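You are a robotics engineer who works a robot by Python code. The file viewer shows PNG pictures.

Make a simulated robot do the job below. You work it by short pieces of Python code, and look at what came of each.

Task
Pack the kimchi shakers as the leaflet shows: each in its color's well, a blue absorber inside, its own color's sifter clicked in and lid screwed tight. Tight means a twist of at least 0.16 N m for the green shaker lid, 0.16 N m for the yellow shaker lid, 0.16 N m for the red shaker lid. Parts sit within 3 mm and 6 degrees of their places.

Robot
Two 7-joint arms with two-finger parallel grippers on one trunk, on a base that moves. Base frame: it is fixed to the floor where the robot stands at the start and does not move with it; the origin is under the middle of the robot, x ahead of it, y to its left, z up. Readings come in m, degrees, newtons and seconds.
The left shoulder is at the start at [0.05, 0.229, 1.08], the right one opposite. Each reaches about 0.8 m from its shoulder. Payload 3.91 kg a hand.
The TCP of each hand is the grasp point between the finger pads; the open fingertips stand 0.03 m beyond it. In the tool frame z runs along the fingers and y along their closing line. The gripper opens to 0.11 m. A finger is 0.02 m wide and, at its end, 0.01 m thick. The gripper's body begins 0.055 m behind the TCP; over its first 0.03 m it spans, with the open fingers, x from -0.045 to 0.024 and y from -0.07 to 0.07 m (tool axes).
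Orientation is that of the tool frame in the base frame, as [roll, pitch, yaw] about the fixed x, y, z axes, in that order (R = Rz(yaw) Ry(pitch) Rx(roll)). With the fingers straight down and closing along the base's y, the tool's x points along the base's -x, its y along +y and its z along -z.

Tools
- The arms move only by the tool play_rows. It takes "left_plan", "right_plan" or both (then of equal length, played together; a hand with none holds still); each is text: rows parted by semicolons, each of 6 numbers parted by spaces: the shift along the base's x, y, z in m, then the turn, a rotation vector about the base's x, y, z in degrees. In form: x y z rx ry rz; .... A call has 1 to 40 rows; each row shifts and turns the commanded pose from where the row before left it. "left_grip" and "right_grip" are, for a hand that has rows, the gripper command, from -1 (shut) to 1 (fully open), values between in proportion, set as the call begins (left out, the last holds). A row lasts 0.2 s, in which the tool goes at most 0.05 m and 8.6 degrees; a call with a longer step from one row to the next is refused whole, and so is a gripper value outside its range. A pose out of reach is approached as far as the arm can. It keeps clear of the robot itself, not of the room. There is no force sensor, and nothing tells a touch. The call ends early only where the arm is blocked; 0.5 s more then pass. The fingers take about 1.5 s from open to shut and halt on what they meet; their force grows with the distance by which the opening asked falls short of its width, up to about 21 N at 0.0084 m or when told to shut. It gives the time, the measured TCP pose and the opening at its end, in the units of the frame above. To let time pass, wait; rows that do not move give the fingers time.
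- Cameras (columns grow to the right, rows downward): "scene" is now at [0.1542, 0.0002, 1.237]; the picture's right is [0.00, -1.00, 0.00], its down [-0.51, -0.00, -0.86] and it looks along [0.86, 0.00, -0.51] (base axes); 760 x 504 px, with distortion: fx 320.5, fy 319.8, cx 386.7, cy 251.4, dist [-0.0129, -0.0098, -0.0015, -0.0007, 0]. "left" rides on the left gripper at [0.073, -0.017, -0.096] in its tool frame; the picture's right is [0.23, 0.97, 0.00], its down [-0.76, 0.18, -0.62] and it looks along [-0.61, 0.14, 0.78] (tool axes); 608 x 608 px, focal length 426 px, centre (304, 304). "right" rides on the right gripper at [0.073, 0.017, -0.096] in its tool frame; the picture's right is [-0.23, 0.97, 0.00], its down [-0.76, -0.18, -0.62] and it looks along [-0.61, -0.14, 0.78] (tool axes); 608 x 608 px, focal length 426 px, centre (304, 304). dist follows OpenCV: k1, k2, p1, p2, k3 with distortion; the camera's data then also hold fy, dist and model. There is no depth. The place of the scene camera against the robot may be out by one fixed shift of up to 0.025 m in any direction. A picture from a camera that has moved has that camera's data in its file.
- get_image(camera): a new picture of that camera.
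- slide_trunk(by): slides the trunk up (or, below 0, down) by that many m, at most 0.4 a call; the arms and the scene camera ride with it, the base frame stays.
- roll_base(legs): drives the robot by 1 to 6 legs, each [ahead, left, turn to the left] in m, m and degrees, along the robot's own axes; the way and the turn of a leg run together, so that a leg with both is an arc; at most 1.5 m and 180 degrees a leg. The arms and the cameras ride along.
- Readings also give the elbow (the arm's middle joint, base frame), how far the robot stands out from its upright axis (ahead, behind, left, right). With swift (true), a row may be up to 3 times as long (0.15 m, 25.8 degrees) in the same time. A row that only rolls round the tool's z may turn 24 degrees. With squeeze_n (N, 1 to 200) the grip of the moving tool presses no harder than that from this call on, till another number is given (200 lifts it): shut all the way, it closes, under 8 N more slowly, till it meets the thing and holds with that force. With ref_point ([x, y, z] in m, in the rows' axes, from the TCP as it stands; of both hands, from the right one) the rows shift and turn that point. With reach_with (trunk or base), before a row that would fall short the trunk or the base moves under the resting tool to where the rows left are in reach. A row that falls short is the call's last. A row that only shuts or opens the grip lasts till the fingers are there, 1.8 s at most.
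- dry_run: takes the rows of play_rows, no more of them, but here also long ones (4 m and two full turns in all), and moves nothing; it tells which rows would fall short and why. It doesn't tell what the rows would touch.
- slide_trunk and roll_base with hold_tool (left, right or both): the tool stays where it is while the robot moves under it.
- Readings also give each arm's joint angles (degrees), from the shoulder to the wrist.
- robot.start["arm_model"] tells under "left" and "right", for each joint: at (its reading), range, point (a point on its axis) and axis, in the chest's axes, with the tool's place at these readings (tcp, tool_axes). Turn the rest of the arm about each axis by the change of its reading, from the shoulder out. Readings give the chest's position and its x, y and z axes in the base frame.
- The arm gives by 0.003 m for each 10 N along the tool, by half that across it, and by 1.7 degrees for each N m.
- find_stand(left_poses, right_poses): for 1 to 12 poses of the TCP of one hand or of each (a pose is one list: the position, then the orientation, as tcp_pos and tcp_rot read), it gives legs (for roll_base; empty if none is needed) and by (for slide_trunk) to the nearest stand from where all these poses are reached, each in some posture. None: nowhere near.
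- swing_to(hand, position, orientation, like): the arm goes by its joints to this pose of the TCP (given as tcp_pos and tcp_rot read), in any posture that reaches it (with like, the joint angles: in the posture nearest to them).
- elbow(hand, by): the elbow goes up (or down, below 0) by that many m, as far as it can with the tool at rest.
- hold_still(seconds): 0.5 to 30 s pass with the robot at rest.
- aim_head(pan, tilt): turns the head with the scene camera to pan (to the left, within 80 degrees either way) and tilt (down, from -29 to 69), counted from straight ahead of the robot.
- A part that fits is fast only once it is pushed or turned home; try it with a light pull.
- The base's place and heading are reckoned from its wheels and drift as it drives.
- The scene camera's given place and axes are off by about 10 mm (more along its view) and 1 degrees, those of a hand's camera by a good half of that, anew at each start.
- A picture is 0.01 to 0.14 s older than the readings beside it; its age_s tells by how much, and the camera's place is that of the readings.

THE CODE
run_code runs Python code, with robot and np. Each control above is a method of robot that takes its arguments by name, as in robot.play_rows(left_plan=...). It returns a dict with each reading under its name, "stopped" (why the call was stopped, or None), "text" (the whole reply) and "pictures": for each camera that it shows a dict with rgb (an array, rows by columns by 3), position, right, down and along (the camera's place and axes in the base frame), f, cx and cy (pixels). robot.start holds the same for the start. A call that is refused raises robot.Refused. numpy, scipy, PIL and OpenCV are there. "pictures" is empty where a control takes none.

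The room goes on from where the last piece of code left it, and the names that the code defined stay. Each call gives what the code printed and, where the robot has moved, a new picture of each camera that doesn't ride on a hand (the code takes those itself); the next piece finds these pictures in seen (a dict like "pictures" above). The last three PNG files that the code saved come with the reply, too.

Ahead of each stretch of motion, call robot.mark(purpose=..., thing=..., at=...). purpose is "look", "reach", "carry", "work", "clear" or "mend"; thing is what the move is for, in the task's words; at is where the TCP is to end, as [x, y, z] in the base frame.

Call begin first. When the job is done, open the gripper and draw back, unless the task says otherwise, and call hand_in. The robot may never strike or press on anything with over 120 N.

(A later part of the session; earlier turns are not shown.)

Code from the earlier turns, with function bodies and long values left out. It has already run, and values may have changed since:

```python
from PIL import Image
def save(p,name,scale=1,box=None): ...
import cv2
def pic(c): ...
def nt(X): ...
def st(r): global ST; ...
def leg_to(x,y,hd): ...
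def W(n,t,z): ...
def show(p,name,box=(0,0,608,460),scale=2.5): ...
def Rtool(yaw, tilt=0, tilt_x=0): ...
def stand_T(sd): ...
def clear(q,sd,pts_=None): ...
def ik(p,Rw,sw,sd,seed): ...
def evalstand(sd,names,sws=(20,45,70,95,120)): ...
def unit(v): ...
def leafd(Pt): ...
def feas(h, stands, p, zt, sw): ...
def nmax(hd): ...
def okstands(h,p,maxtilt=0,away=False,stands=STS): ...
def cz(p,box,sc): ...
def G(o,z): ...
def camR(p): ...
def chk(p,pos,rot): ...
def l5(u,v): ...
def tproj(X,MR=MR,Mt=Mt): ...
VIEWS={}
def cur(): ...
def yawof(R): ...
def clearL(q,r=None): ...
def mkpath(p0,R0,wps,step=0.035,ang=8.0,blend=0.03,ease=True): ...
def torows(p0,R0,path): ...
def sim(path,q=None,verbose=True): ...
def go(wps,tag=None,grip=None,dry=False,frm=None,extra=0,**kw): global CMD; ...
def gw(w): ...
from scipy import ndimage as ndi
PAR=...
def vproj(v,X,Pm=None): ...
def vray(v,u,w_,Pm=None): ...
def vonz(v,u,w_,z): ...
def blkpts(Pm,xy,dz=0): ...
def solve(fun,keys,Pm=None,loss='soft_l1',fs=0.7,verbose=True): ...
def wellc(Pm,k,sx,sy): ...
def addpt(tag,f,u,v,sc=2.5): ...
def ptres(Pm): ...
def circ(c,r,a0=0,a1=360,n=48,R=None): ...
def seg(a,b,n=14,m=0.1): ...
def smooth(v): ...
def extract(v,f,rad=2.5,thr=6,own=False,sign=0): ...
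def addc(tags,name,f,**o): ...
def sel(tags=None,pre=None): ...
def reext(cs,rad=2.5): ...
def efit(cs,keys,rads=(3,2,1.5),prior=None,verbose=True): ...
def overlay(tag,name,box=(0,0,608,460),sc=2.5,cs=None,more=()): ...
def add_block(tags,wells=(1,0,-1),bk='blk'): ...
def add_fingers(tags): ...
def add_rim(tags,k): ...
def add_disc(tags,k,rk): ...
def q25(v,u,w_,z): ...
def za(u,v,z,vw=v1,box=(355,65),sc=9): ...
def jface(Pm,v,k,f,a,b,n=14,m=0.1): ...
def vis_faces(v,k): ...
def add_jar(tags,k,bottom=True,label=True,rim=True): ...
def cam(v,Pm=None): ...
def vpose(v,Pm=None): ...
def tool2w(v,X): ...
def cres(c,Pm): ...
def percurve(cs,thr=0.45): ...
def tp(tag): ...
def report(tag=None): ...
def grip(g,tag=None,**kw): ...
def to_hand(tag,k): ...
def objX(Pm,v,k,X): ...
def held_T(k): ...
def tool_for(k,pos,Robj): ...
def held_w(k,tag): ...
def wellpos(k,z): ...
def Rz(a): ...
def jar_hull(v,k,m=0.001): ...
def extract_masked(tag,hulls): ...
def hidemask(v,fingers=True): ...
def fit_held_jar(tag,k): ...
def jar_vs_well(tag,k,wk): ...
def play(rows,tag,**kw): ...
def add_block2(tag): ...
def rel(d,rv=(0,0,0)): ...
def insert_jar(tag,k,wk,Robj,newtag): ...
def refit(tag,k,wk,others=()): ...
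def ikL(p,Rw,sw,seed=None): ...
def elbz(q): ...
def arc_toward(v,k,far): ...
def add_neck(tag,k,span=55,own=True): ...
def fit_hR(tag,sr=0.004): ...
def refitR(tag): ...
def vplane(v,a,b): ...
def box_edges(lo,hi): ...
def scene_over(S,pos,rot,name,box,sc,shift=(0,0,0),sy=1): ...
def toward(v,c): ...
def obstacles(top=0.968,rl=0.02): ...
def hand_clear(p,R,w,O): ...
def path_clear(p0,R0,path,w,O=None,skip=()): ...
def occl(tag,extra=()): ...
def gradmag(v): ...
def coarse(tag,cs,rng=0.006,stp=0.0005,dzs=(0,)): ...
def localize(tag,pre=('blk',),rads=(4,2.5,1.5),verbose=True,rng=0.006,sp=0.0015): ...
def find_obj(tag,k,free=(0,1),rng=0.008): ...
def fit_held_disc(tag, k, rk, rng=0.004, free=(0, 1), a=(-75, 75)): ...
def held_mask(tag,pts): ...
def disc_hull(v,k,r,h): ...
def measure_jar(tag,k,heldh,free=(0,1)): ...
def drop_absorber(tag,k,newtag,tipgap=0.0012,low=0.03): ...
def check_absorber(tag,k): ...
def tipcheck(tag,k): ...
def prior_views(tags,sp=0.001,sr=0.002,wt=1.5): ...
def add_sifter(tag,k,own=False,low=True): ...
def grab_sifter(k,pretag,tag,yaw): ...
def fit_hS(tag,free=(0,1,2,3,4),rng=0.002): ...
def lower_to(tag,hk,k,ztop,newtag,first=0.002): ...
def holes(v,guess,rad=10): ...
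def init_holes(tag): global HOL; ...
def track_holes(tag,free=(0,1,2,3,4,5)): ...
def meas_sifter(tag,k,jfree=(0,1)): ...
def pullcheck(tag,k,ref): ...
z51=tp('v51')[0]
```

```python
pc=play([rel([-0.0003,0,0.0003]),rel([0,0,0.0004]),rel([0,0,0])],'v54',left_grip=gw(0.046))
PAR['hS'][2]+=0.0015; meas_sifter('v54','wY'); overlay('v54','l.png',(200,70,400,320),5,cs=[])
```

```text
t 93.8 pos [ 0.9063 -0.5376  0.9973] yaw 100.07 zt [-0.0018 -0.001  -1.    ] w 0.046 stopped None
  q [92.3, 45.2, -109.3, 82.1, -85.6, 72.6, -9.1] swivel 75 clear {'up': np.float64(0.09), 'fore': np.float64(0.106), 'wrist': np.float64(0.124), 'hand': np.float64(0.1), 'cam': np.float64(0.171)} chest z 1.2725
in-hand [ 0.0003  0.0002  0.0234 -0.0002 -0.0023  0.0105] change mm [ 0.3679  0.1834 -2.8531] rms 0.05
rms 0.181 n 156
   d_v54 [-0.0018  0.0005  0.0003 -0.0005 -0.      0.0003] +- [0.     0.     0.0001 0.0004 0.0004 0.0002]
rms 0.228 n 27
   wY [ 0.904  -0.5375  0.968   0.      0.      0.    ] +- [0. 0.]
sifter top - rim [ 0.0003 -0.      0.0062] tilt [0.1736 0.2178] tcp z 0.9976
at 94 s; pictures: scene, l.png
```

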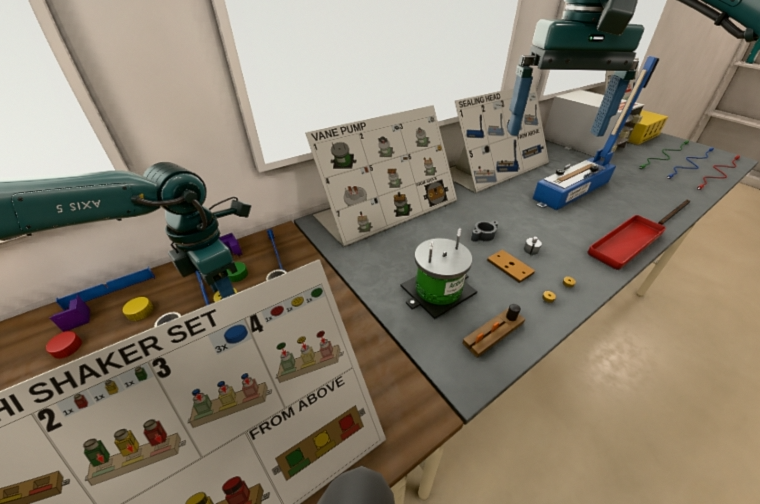

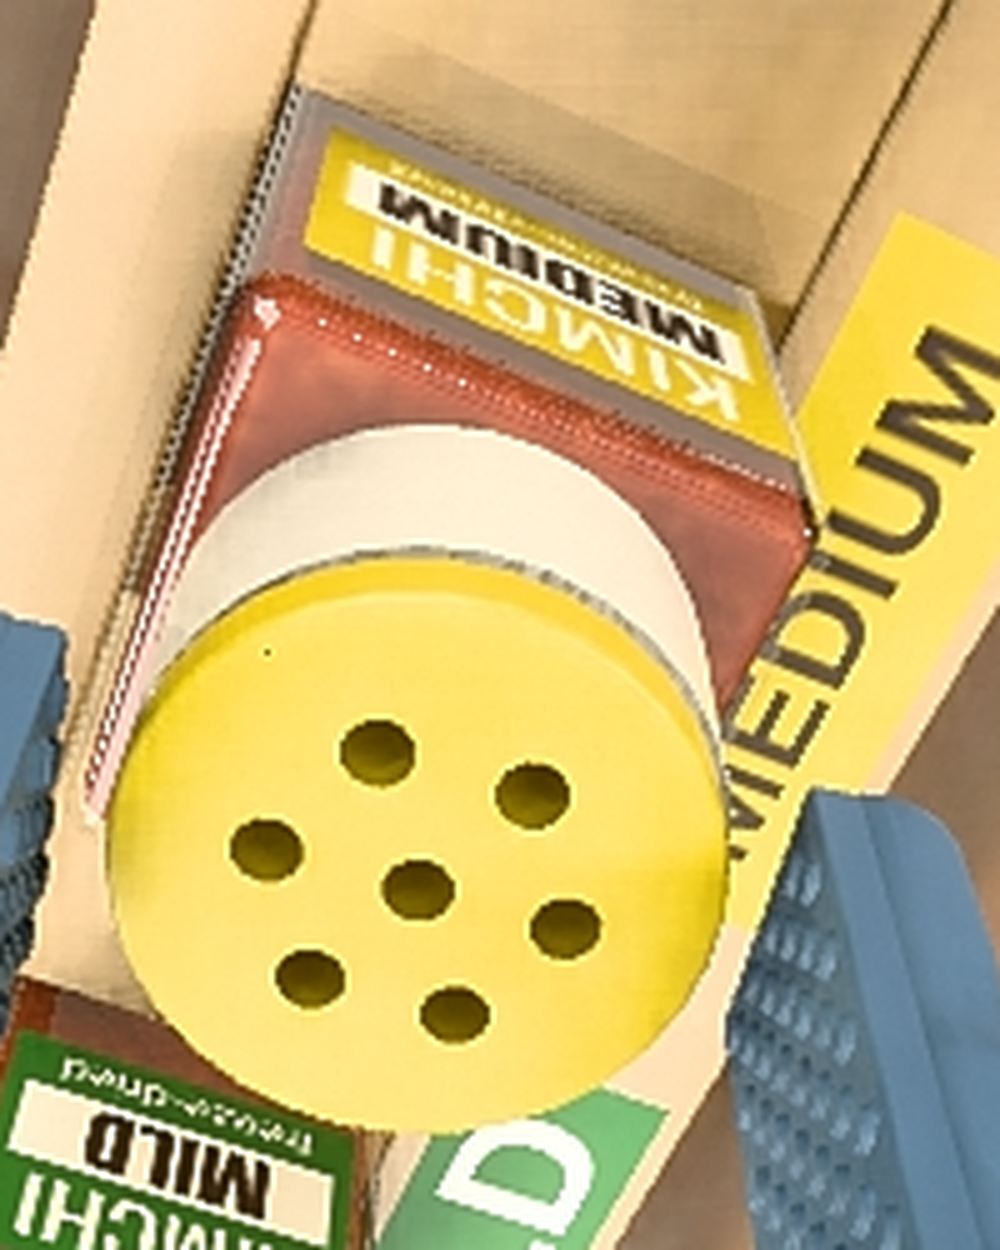

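```python
hp,_=held_w('hS','v54'); p,R=tp('v54'); dz=(hp[2]-0.0049+0.0015+0.03)-p[2]; print(dz)
pc=play([rel([hp[0]-p[0],hp[1]-p[1],dz*0.6]),rel([0,0,dz*0.4])],'v55')
PAR['hS'][:3]=[0,0,0.0266]; meas_sifter('v55','wY')
```

```text
0.0031543106904711182
t 94.5 pos [ 0.9055 -0.5385  1.0006] yaw 99.98 zt [-0.0024 -0.0041 -1.    ] w 0.046 stopped None
  q [92.7, 45.2, -109.2, 82.3, -85.5, 73.0, -8.9] swivel 75 clear {'up': np.float64(0.091), 'fore': np.float64(0.108), 'wrist': np.float64(0.123), 'hand': np.float64(0.099), 'cam': np.float64(0.171)} chest z 1.2725
in-hand [-0.0004 -0.0006  0.027   0.0028 -0.0045  0.0094] change mm [-0.3958 -0.6274  0.3721] rms 0.03
rms 0.181 n 157
   d_v55 [-0.0016  0.0007  0.0006  0.0005  0.      0.0017] +- [0.     0.     0.0001 0.0004 0.0004 0.0003]
rms 0.213 n 26
   wY [ 0.904  -0.5374  0.968   0.      0.      0.    ] +- [0. 0.]
sifter top - rim [ 0.0003 -0.      0.0062] tilt [0.0583 0.2109] tcp z 1.0012
at 95 s; pictures: scene
```

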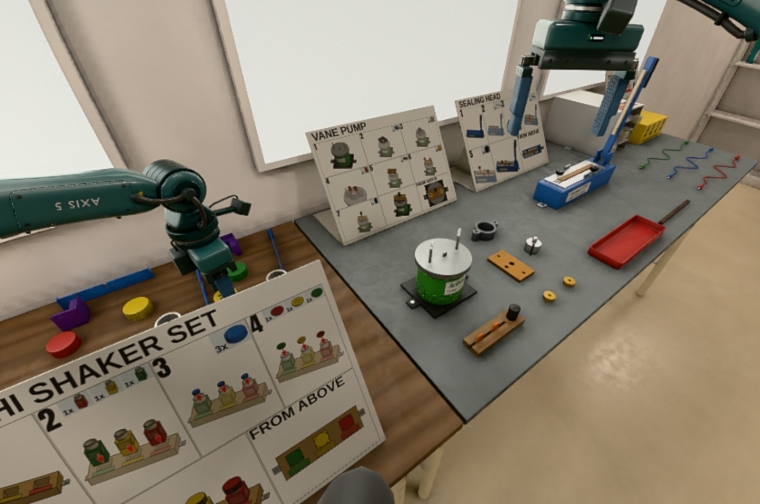

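```python
pc=grip(-1,'v56'); PAR['hS'][1]=0; track_holes('v56')
robot.mark(purpose="work",thing="yellow sifter",at=list(W(*(tp('v55')[0]-[0,0,0.0013]))))
pc=play([rel([0,0,-0.003]),rel([0,0,-0.0025]),rel([0,0,-0.002]),rel([0,0,-0.0015])],'v57'); meas_sifter('v57','wY'); overlay('v57','l.png',(200,70,400,320),5,cs=[])
```

```text
t 95.5 pos [ 0.9069 -0.5386  1.0018] yaw 100.11 zt [-0.0018 -0.0022 -1.    ] w 0.0375 stopped None
  q [92.7, 45.3, -109.1, 82.3, -85.5, 73.1, -9.0] swivel 76 clear {'up': np.float64(0.091), 'fore': np.float64(0.108), 'wrist': np.float64(0.124), 'hand': np.float64(0.099), 'cam': np.float64(0.171)} chest z 1.2725
in-hand [ 0.0003  0.      0.0269  0.0039 -0.0036  0.0092] change mm [ 0.6852  0.0086 -0.0903] rms 0.04
t 96.6 pos [ 0.9062 -0.5386  0.999 ] yaw 100.11 zt [-0.0008 -0.0029 -1.    ] w 0.0374 stopped None
  q [92.2, 44.9, -109.0, 81.6, -85.5, 73.0, -9.3] swivel 75 clear {'up': np.float64(0.09), 'fore': np.float64(0.105), 'wrist': np.float64(0.122), 'hand': np.float64(0.098), 'cam': np.float64(0.169)} chest z 1.2722
in-hand [ 0.0003  0.      0.0268  0.0038 -0.0056  0.009 ] change mm [ 0.042   0.0142 -0.0476] rms 0.04
rms 0.163 n 153
   d_v57 [-0.002   0.0011  0.001   0.0001  0.      0.0003] +- [0.     0.     0.0001 0.0003 0.0004 0.0002]
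rms 0.112 n 24
   wY [ 0.9042 -0.5376  0.968   0.      0.      0.    ] +- [0. 0.]
sifter top - rim [ 0.0001 -0.0003  0.0052] tilt [-0.0991  0.1166] tcp z 1.0000
at 97 s; pictures: scene, l.png
```

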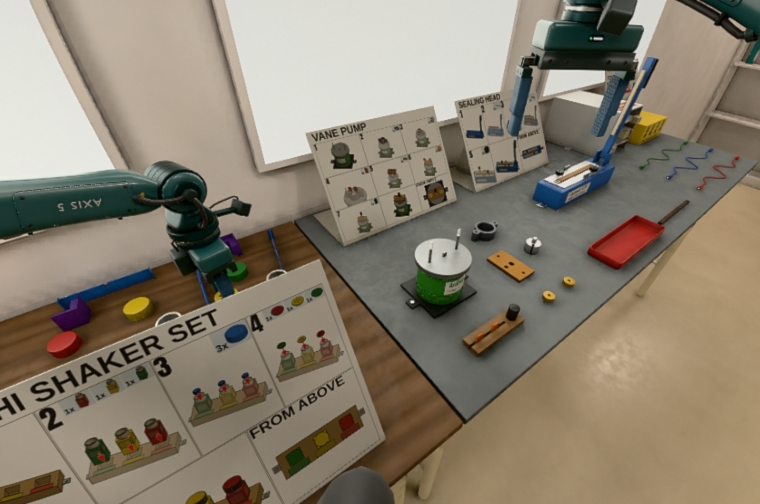

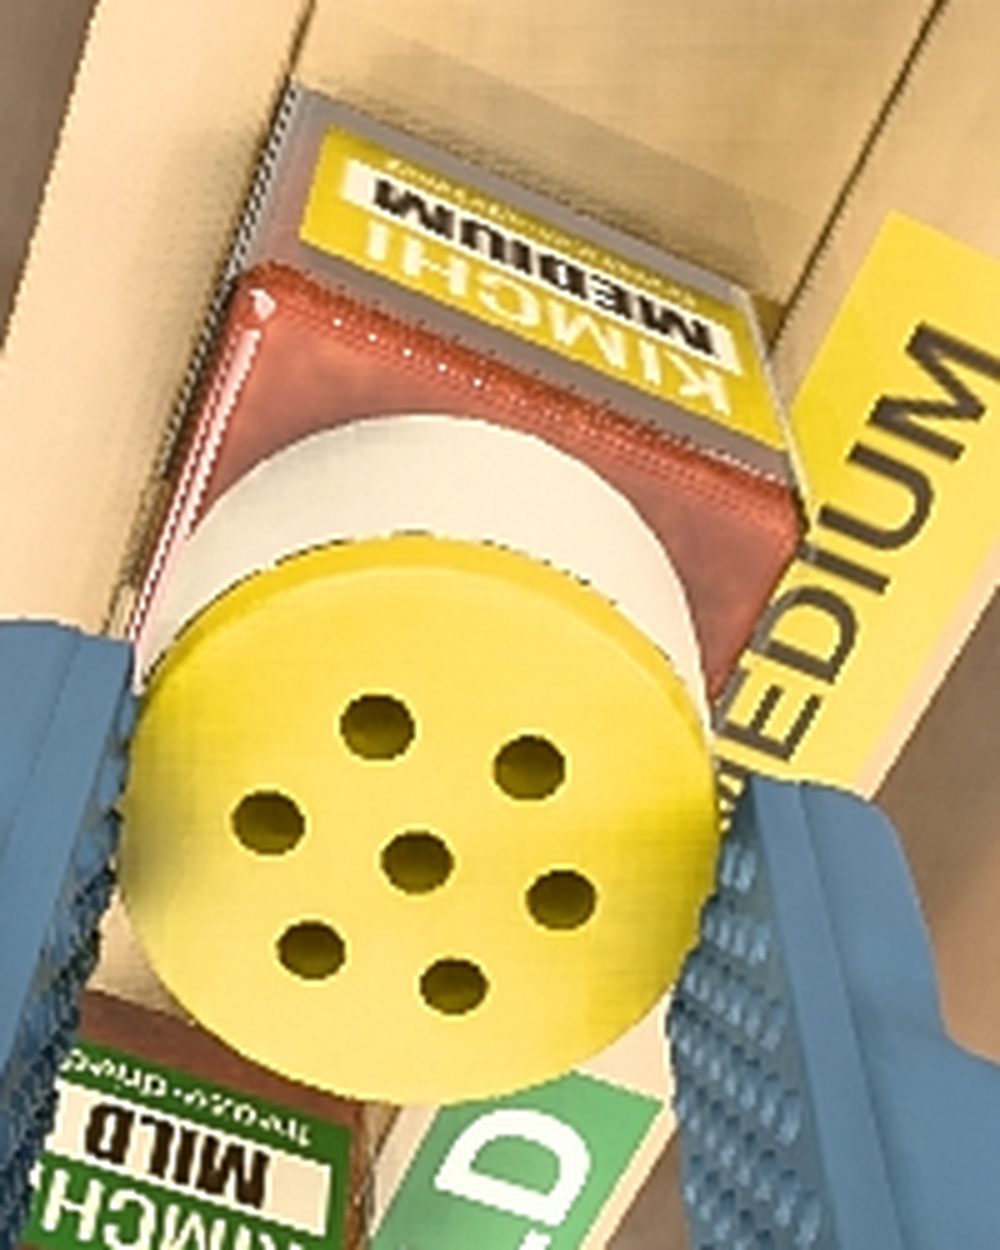

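```python
pc=play([rel([0,0,0.004]),rel([0,0,0.0035]),rel([0,0,0.003])],'v58'); pullcheck('v58','wY','v57')
```

```text
t 97.5 pos [ 0.9072 -0.5383  1.0024] yaw 100.06 zt [-0.0027 -0.0013 -1.    ] w 0.0374 stopped None
  q [92.7, 45.3, -108.9, 82.4, -85.5, 73.4, -8.8] swivel 76 clear {'up': np.float64(0.091), 'fore': np.float64(0.108), 'wrist': np.float64(0.122), 'hand': np.float64(0.098), 'cam': np.float64(0.17)} chest z 1.2722
in-hand [ 0.0003  0.      0.0269  0.0045 -0.0089  0.0096] change mm [-0.0503 -0.0015  0.0955] rms 0.04
hand rose 0.0024; jar shift in picture (np.int64(-1), np.int64(0)) score 0.96 ; if left behind it would be [-2.1 -2. ]
at 98 s; pictures: scene, l.png
```

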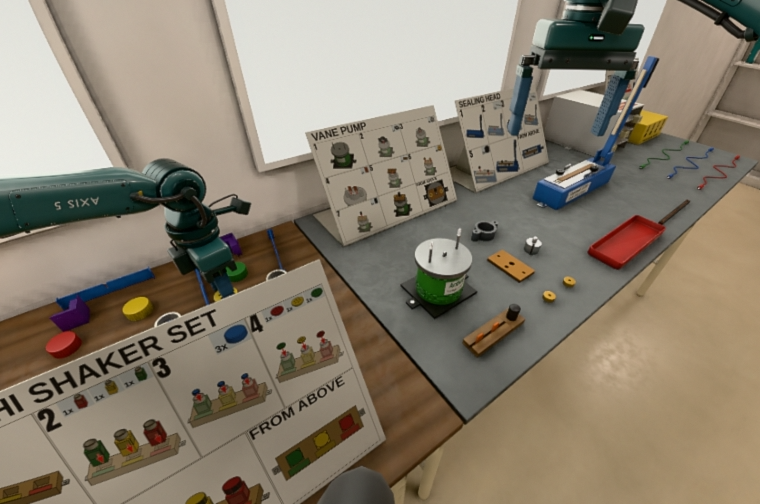

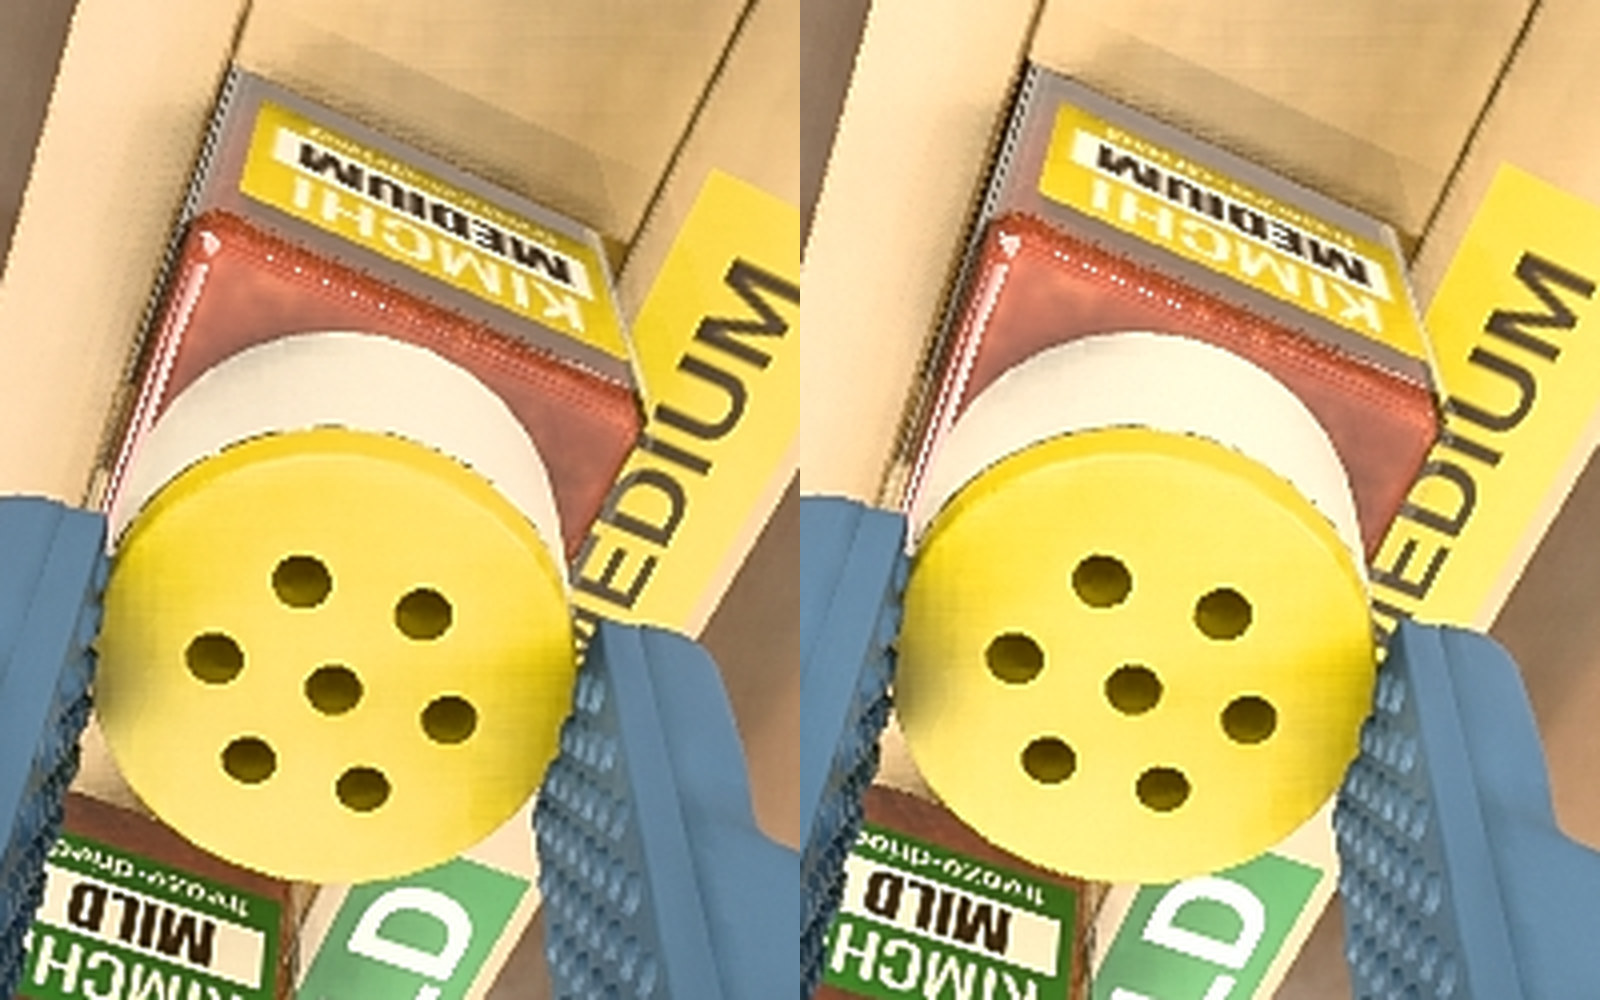

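```python
pc=play([rel([0,0,-0.0018]),rel([0,0,-0.0012])],'v59')
robot.mark(purpose="clear",thing="yellow sifter",at=list(W(0.904,-0.537,1.06)))
pc=grip(gw(0.052),'v60'); PAR['hS'][2]=0.0265; meas_sifter('v60','wY'); overlay('v60','l.png',(200,70,400,320),4,cs=[])
class Hyp:
    def __init__(s,n,t,hd,z=1.274): s.a=(n,t,hd,z)
    def __enter__(s):
        global ST; s.old=ST; n,t,hd,z=s.a; ST=dict(ST); ST['chest position']=list(W(n,t,z)); ST['chest axes']=Rz(hd+18.8).as_matrix().T.tolist()
    def __exit__(s,*a):
        global ST; ST=s.old
def evalposes(sd,poses,sws=(60,75)):
    print('stand',sd)
    with Hyp(*sd):
        for nm,p,Rw in poses:
            for sw in sws:
                q,e=ikL(p,Rw,sw,seed=[95,45,-110,80,-85,70,0]); q[6]=(q[6]+180)%360-180; cl=clearL(q)
                print('  ',nm,sw,'e %.3f'%e,q.round(0),'up %.3f fore %.3f wrist %.3f'%(cl['up'],cl['fore'],cl['wrist']))
poses=[('sG',[.675,-.168,.898],Rtool(-65)),('sGhi',[.70,-.13,1.03],Rtool(-65)),('wG',[.904,-.442,1.0],Rtool(0))]
evalposes((0.328,-0.298,-20),poses); evalposes((0.335,-0.34,-12),poses)
```

```text
t 98.2 pos [ 0.9072 -0.5376  0.9993] yaw 99.98 zt [-0.0008 -0.0016 -1.    ] w 0.0374 stopped None
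  q [92.4, 45.2, -108.9, 82.3, -85.7, 73.1, -8.9] swivel 76 clear {'up': np.float64(0.09), 'fore': np.float64(0.106), 'wrist': np.float64(0.122), 'hand': np.float64(0.098), 'cam': np.float64(0.169)} chest z 1.2724
t 98.8 pos [ 0.9071 -0.5378  0.9994] yaw 99.97 zt [-0.0005 -0.0015 -1.    ] w 0.0528 stopped None
  q [92.4, 45.2, -108.9, 82.3, -85.7, 73.1, -8.9] swivel 76 clear {'up': np.float64(0.09), 'fore': np.float64(0.106), 'wrist': np.float64(0.122), 'hand': np.float64(0.098), 'cam': np.float64(0.169)} chest z 1.2724
in-hand [-0.0006 -0.      0.0271  0.0048 -0.0005  0.0085] change mm [-0.8647 -0.0681  0.6498] rms 0.06
rms 0.267 n 164
   d_v60 [-0.0034 -0.0002  0.0008 -0.      0.      0.0017] +- [0.0001 0.0001 0.0001 0.0005 0.0005 0.0003]
    v60 blk_w1_2 5 mean -0.87 rms 0.90
    v60 blk_w0_2 4 mean -0.51 rms 0.75
rms 0.408 n 33
   wY [ 0.9036 -0.5372  0.968   0.      0.      0.    ] +- [0.0001 0.    ]
sifter top - rim [ 0.     -0.0002  0.0051] tilt [-0.1852  0.3414] tcp z 1.0002
stand (0.328, -0.298, -20)
   sG 60 e 0.000 [  96.   53. -142.  129. -122.   53. -140.] up 0.233 fore 0.015 wrist 0.010
   sG 75 e 0.000 [  77.   62. -119.  129. -123.   64. -148.] up 0.243 fore 0.015 wrist 0.010
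   sGhi 60 e 0.000 [ 142.   62. -163.  138.  -93.   58. -163.] up 0.276 fore 0.090 wrist 0.053
   sGhi 75 e 0.000 [ 124.   75. -141.  138.  -97.   72. -164.] up 0.275 fore 0.090 wrist 0.053
   wG 60 e 0.000 [  94.    3. -121.   49.  -66.   70. -120.] up 0.102 fore 0.094 wrist 0.122
   wG 75 e 0.000 [  88.    6. -107.   49.  -80.   76. -118.] up 0.080 fore 0.080 wrist 0.122
stand (0.335, -0.34, -12)
   sG 60 e 0.000 [  96.   52. -141.  127. -119.   52. -150.] up 0.243 fore 0.015 wrist 0.010
   sG 75 e 0.000 [  78.   61. -119.  127. -121.   64. -158.] up 0.252 fore 0.015 wrist 0.010
   sGhi 60 e 0.000 [ 137.   60. -157.  134.  -91.   58. -172.] up 0.284 fore 0.090 wrist 0.053
   sGhi 75 e 0.000 [ 118.   72. -134.  134.  -96.   72. -173.] up 0.283 fore 0.090 wrist 0.053
   wG 60 e 0.000 [  94.   -2. -121.   48.  -65.   70. -124.] up 0.099 fore 0.088 wrist 0.122
   wG 75 e 0.000 [  88.    1. -107.   48.  -80.   76. -122.] up 0.075 fore 0.074 wrist 0.122
at 99 s; pictures: scene, l.png
```

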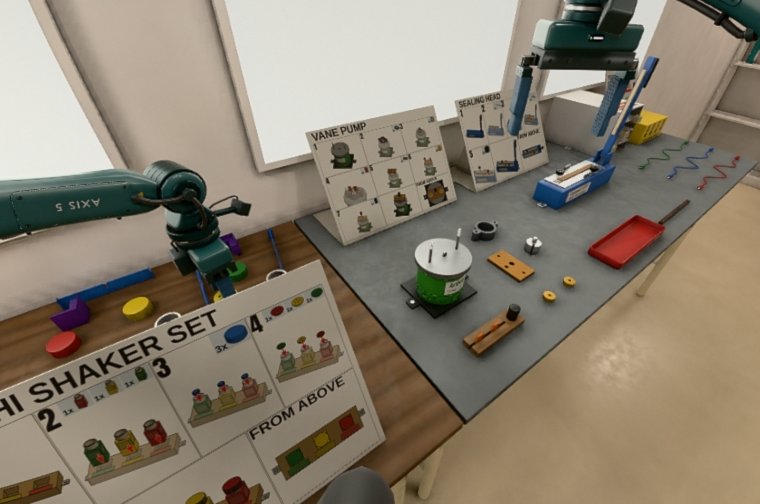

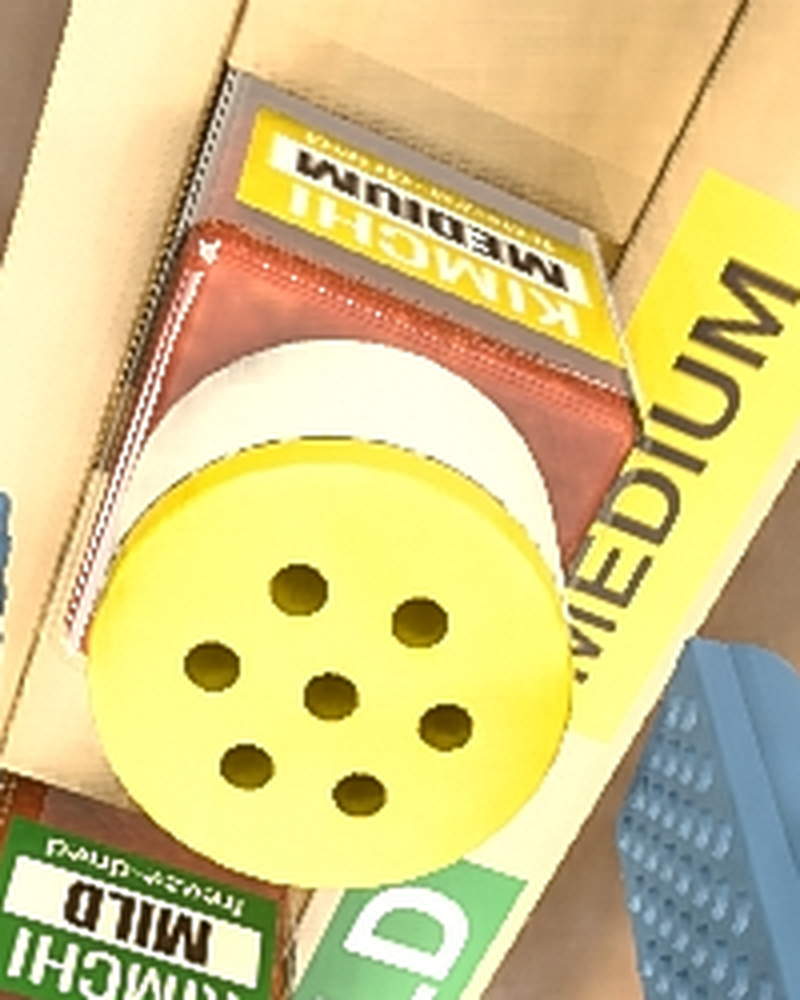

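```python
p0,R0_=tp('v60')
wp=[(p0+[0,0,0.03],Rtool(95)),([0.905,-0.50,1.06],Rtool(40))]
pc=go(wp,'v61',frm=(p0,R0_),blend=0.015,ang=8.4)
v=VIEWS['v61']; occl('v61'); add_block2('v61'); localize('v61',verbose=True)
PAR['in']=PAR['wG'][:3]-[0,0,0.0107]; extract_masked('v61',[]); add_jar('v61','wG',bottom=False,label=False); find_obj('v61','wG',(0,1),rng=0.002); a=toward(v,PAR['in'])+180
addc('v61','in_t',lambda Pm,v:circ(Pm['in'],0.013,a-90,a+90,40)); find_obj('v61','in',(0,1),rng=0.003); print('green absorber offset',PAR['in']-PAR['wG'][:3]); overlay('v61','l.png')
g=W(0.328,-0.285,0); leg=leg_to(g[0],g[1],18.8-20); print(leg)
robot.mark(purpose="reach",thing="green sifter",at=list(W(0.675,-0.168,0.898)))
r=st(robot.roll_base(legs=[leg])); print(r['stopped'],r['robot x, y, heading'],nt(r['chest position'])); pc=report('v62'); overlay('v62','a.png',more=[circ(PAR['lR'][:3],.0245),circ(PAR['lY'][:3],.0245)])
```

```text
t 101.2 pos [ 0.9043 -0.5009  1.059 ] yaw 39.98 zt [ 0.0005  0.0035 -1.    ] w 0.0528 stopped None
  q [97.0, 53.0, -105.0, 88.8, -85.6, 81.1, -70.3] swivel 80 clear {'up': np.float64(0.107), 'fore': np.float64(0.128), 'wrist': np.float64(0.127), 'hand': np.float64(0.106), 'cam': np.float64(0.086)} chest z 1.2765
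  err [-0.0007 -0.0009 -0.001 ] [ 0.2028 -0.0306 -0.0211]
rms 0.155 n 171
   d_v61 [ 0.0005  0.0006  0.0012  0.0003  0.     -0.0001] +- [0.0001 0.0001 0.0001 0.0004 0.0004 0.0003]
rms 0.230 n 48
   wG [ 0.9042 -0.4416  0.968   0.      0.      0.    ] +- [0. 0.]
rms 0.099 n 16
   in [ 0.9035 -0.442   0.9573] +- [0.     0.0001]
green absorber offset [-0.0007 -0.0004 -0.0107]
[-0.07022102541959527, 0.17251924576706268, 14.900000000000002]
None [0.397, -0.1577, -1.4] [ 0.3273 -0.276   1.2766]
t 103.2 pos [ 0.9109 -0.1582  1.0583] yaw 54.76 zt [ 0.0012  0.0014 -1.    ] w 0.0528 stopped None
  q [97.0, 53.2, -104.9, 89.0, -85.7, 80.9, -70.2] swivel 80 clear {'up': np.float64(0.251), 'fore': np.float64(0.175), 'wrist': np.float64(0.145), 'hand': np.float64(0.138), 'cam': np.float64(0.109)} chest z 1.2766
at 103 s; pictures: scene, l.png, a.png
```

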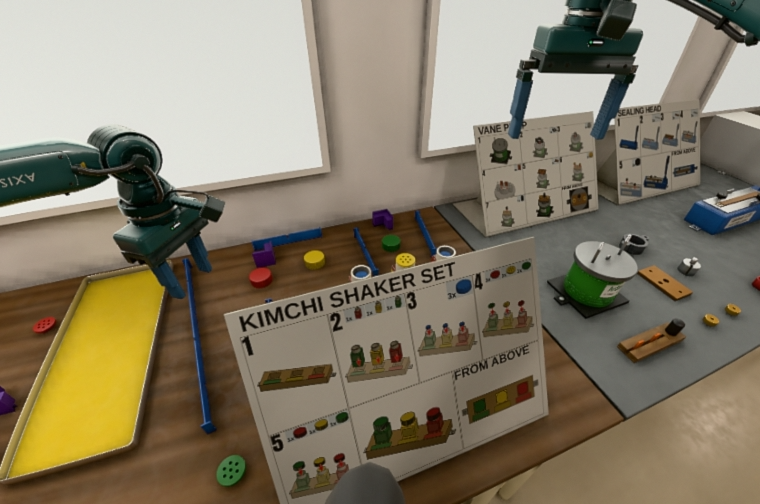

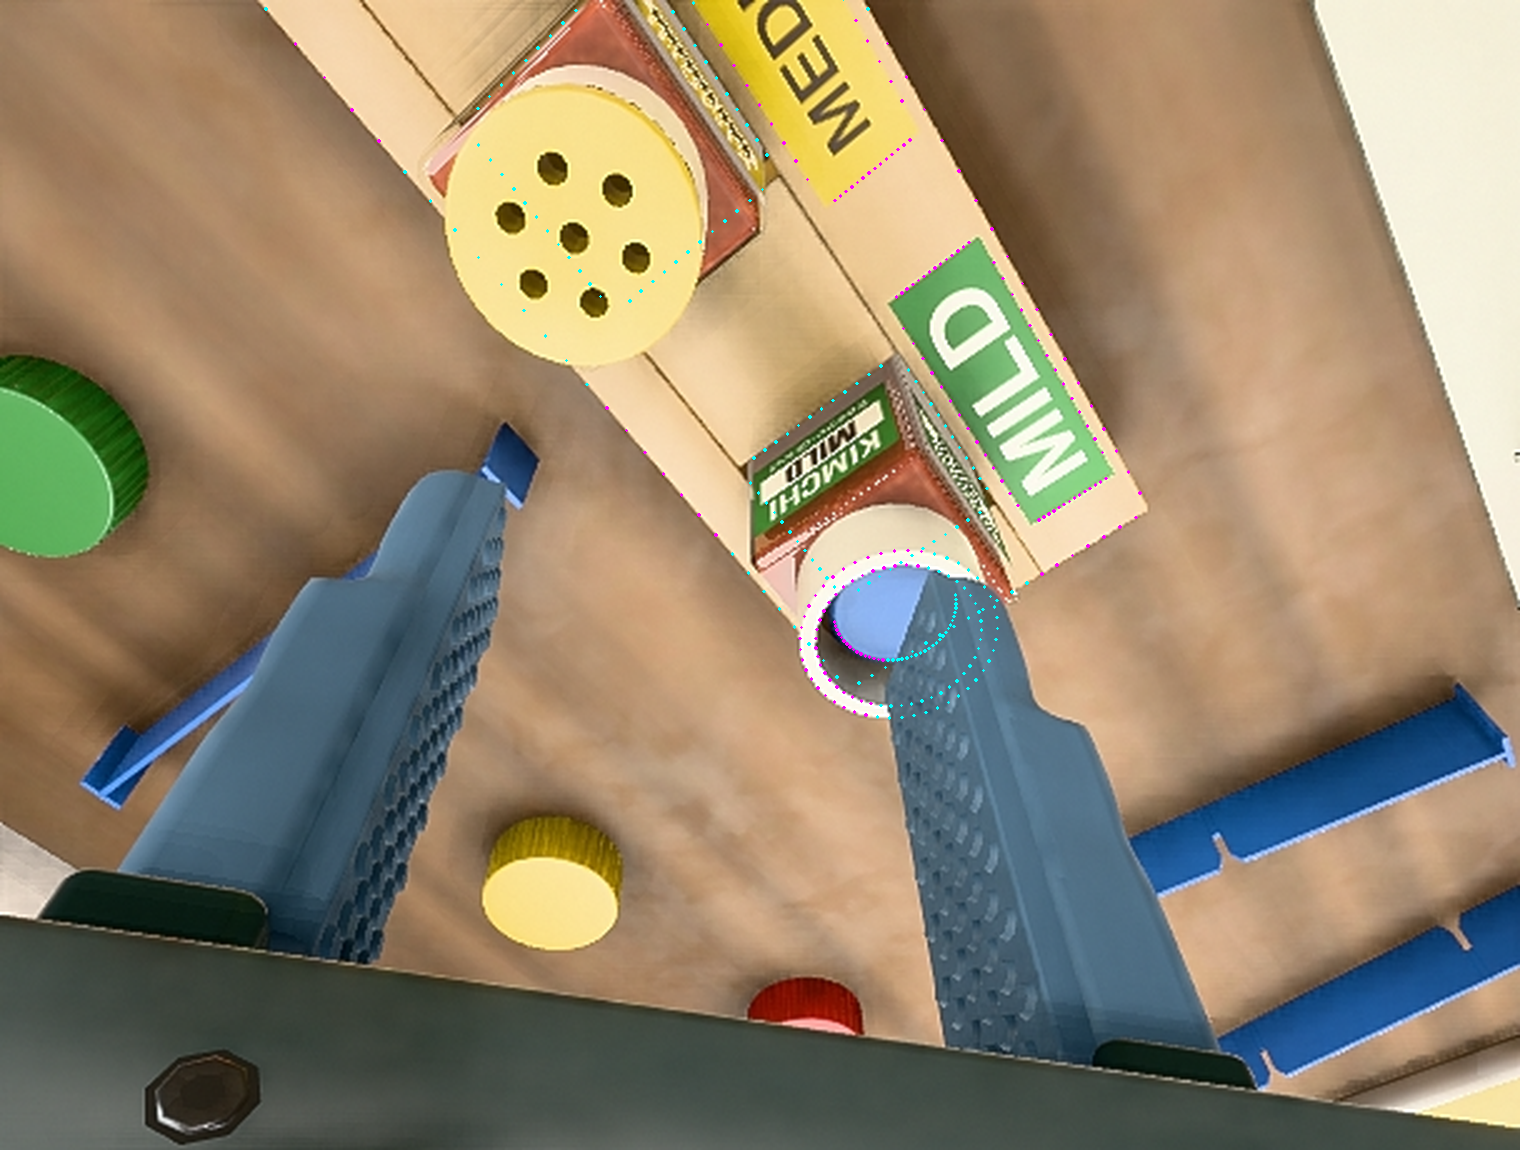

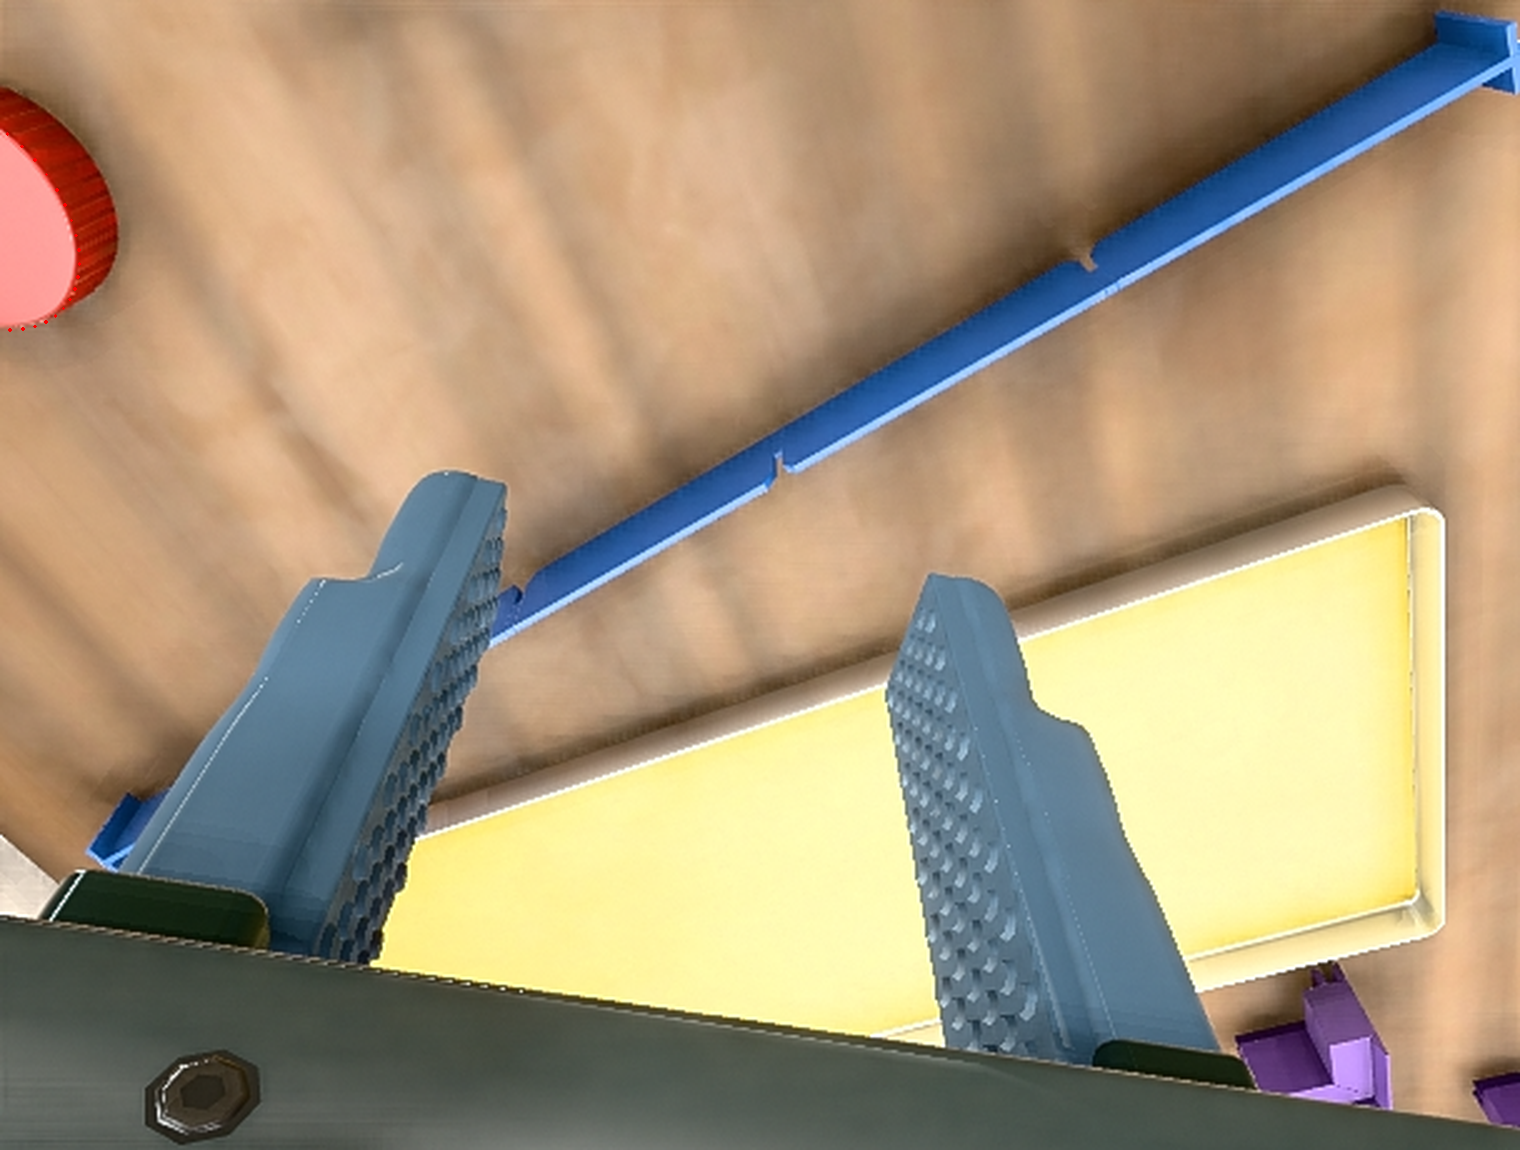

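```python
print(ST['text'])
p0,R0,pc=cur(); show(pc,'l.png',(0,0,608,608),2)
save(pic('scene'),'s.png',2)
wps=[((0.80,-0.135,0.99),Rtool(-10,2)),((0.70,-0.145,0.955),Rtool(-65,4))]
path=go(wps,dry=True); path_clear(p0,R0,path,0.053)
```

```text
clock: 103.2
left_tcp_pos: [0.9115, 0.1448, 1.0595]
left_tcp_rot: [-180.0, 0.1, -106.5]
left_gripper_width: 0.0528
left_joint angles: [97.0, 53.2, -104.9, 89.0, -85.7, 80.9, -70.2]
left_elbow: [0.6616, 0.3049, 1.294]
right_tcp_pos: [0.9785, -0.4152, 1.2711]
right_tcp_rot: [-179.9, 0.0, 178.7]
right_gripper_width: 0.1101
right_joint angles: [110.1, 27.2, -92.8, 51.9, -79.7, 106.1, -154.3]
right_elbow: [0.7081, -0.5178, 1.3711]
trunk travel left (down, up): [-0.497, 0.006]
robot x, y, heading: [0.397, -0.1577, -1.4]
stands out: [0.63, 0.295, 0.534, 0.411]
chest position: [0.3988, -0.1558, 1.2766]
chest axes: [[0.9997, -0.0229, 0.0009], [0.0229, 0.9997, -0.0019], [-0.0009, 0.0019, 1.0]]
head pan, tilt: [0.1, 40.0]
sim: rows 16 worst (np.float64(0.013), 'hand', 12) q [  88.   69. -119.  133. -115.   65. -155.] swivel 76
every row is in reach
hand clearance {'leaf': 0.028, 'rib': 0.118, 'wG': 0.235, 'wY': 0.307, 'wR': 0.388, 'blk': 0.227}
at 103 s; pictures: scene, l.png, s.png
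```

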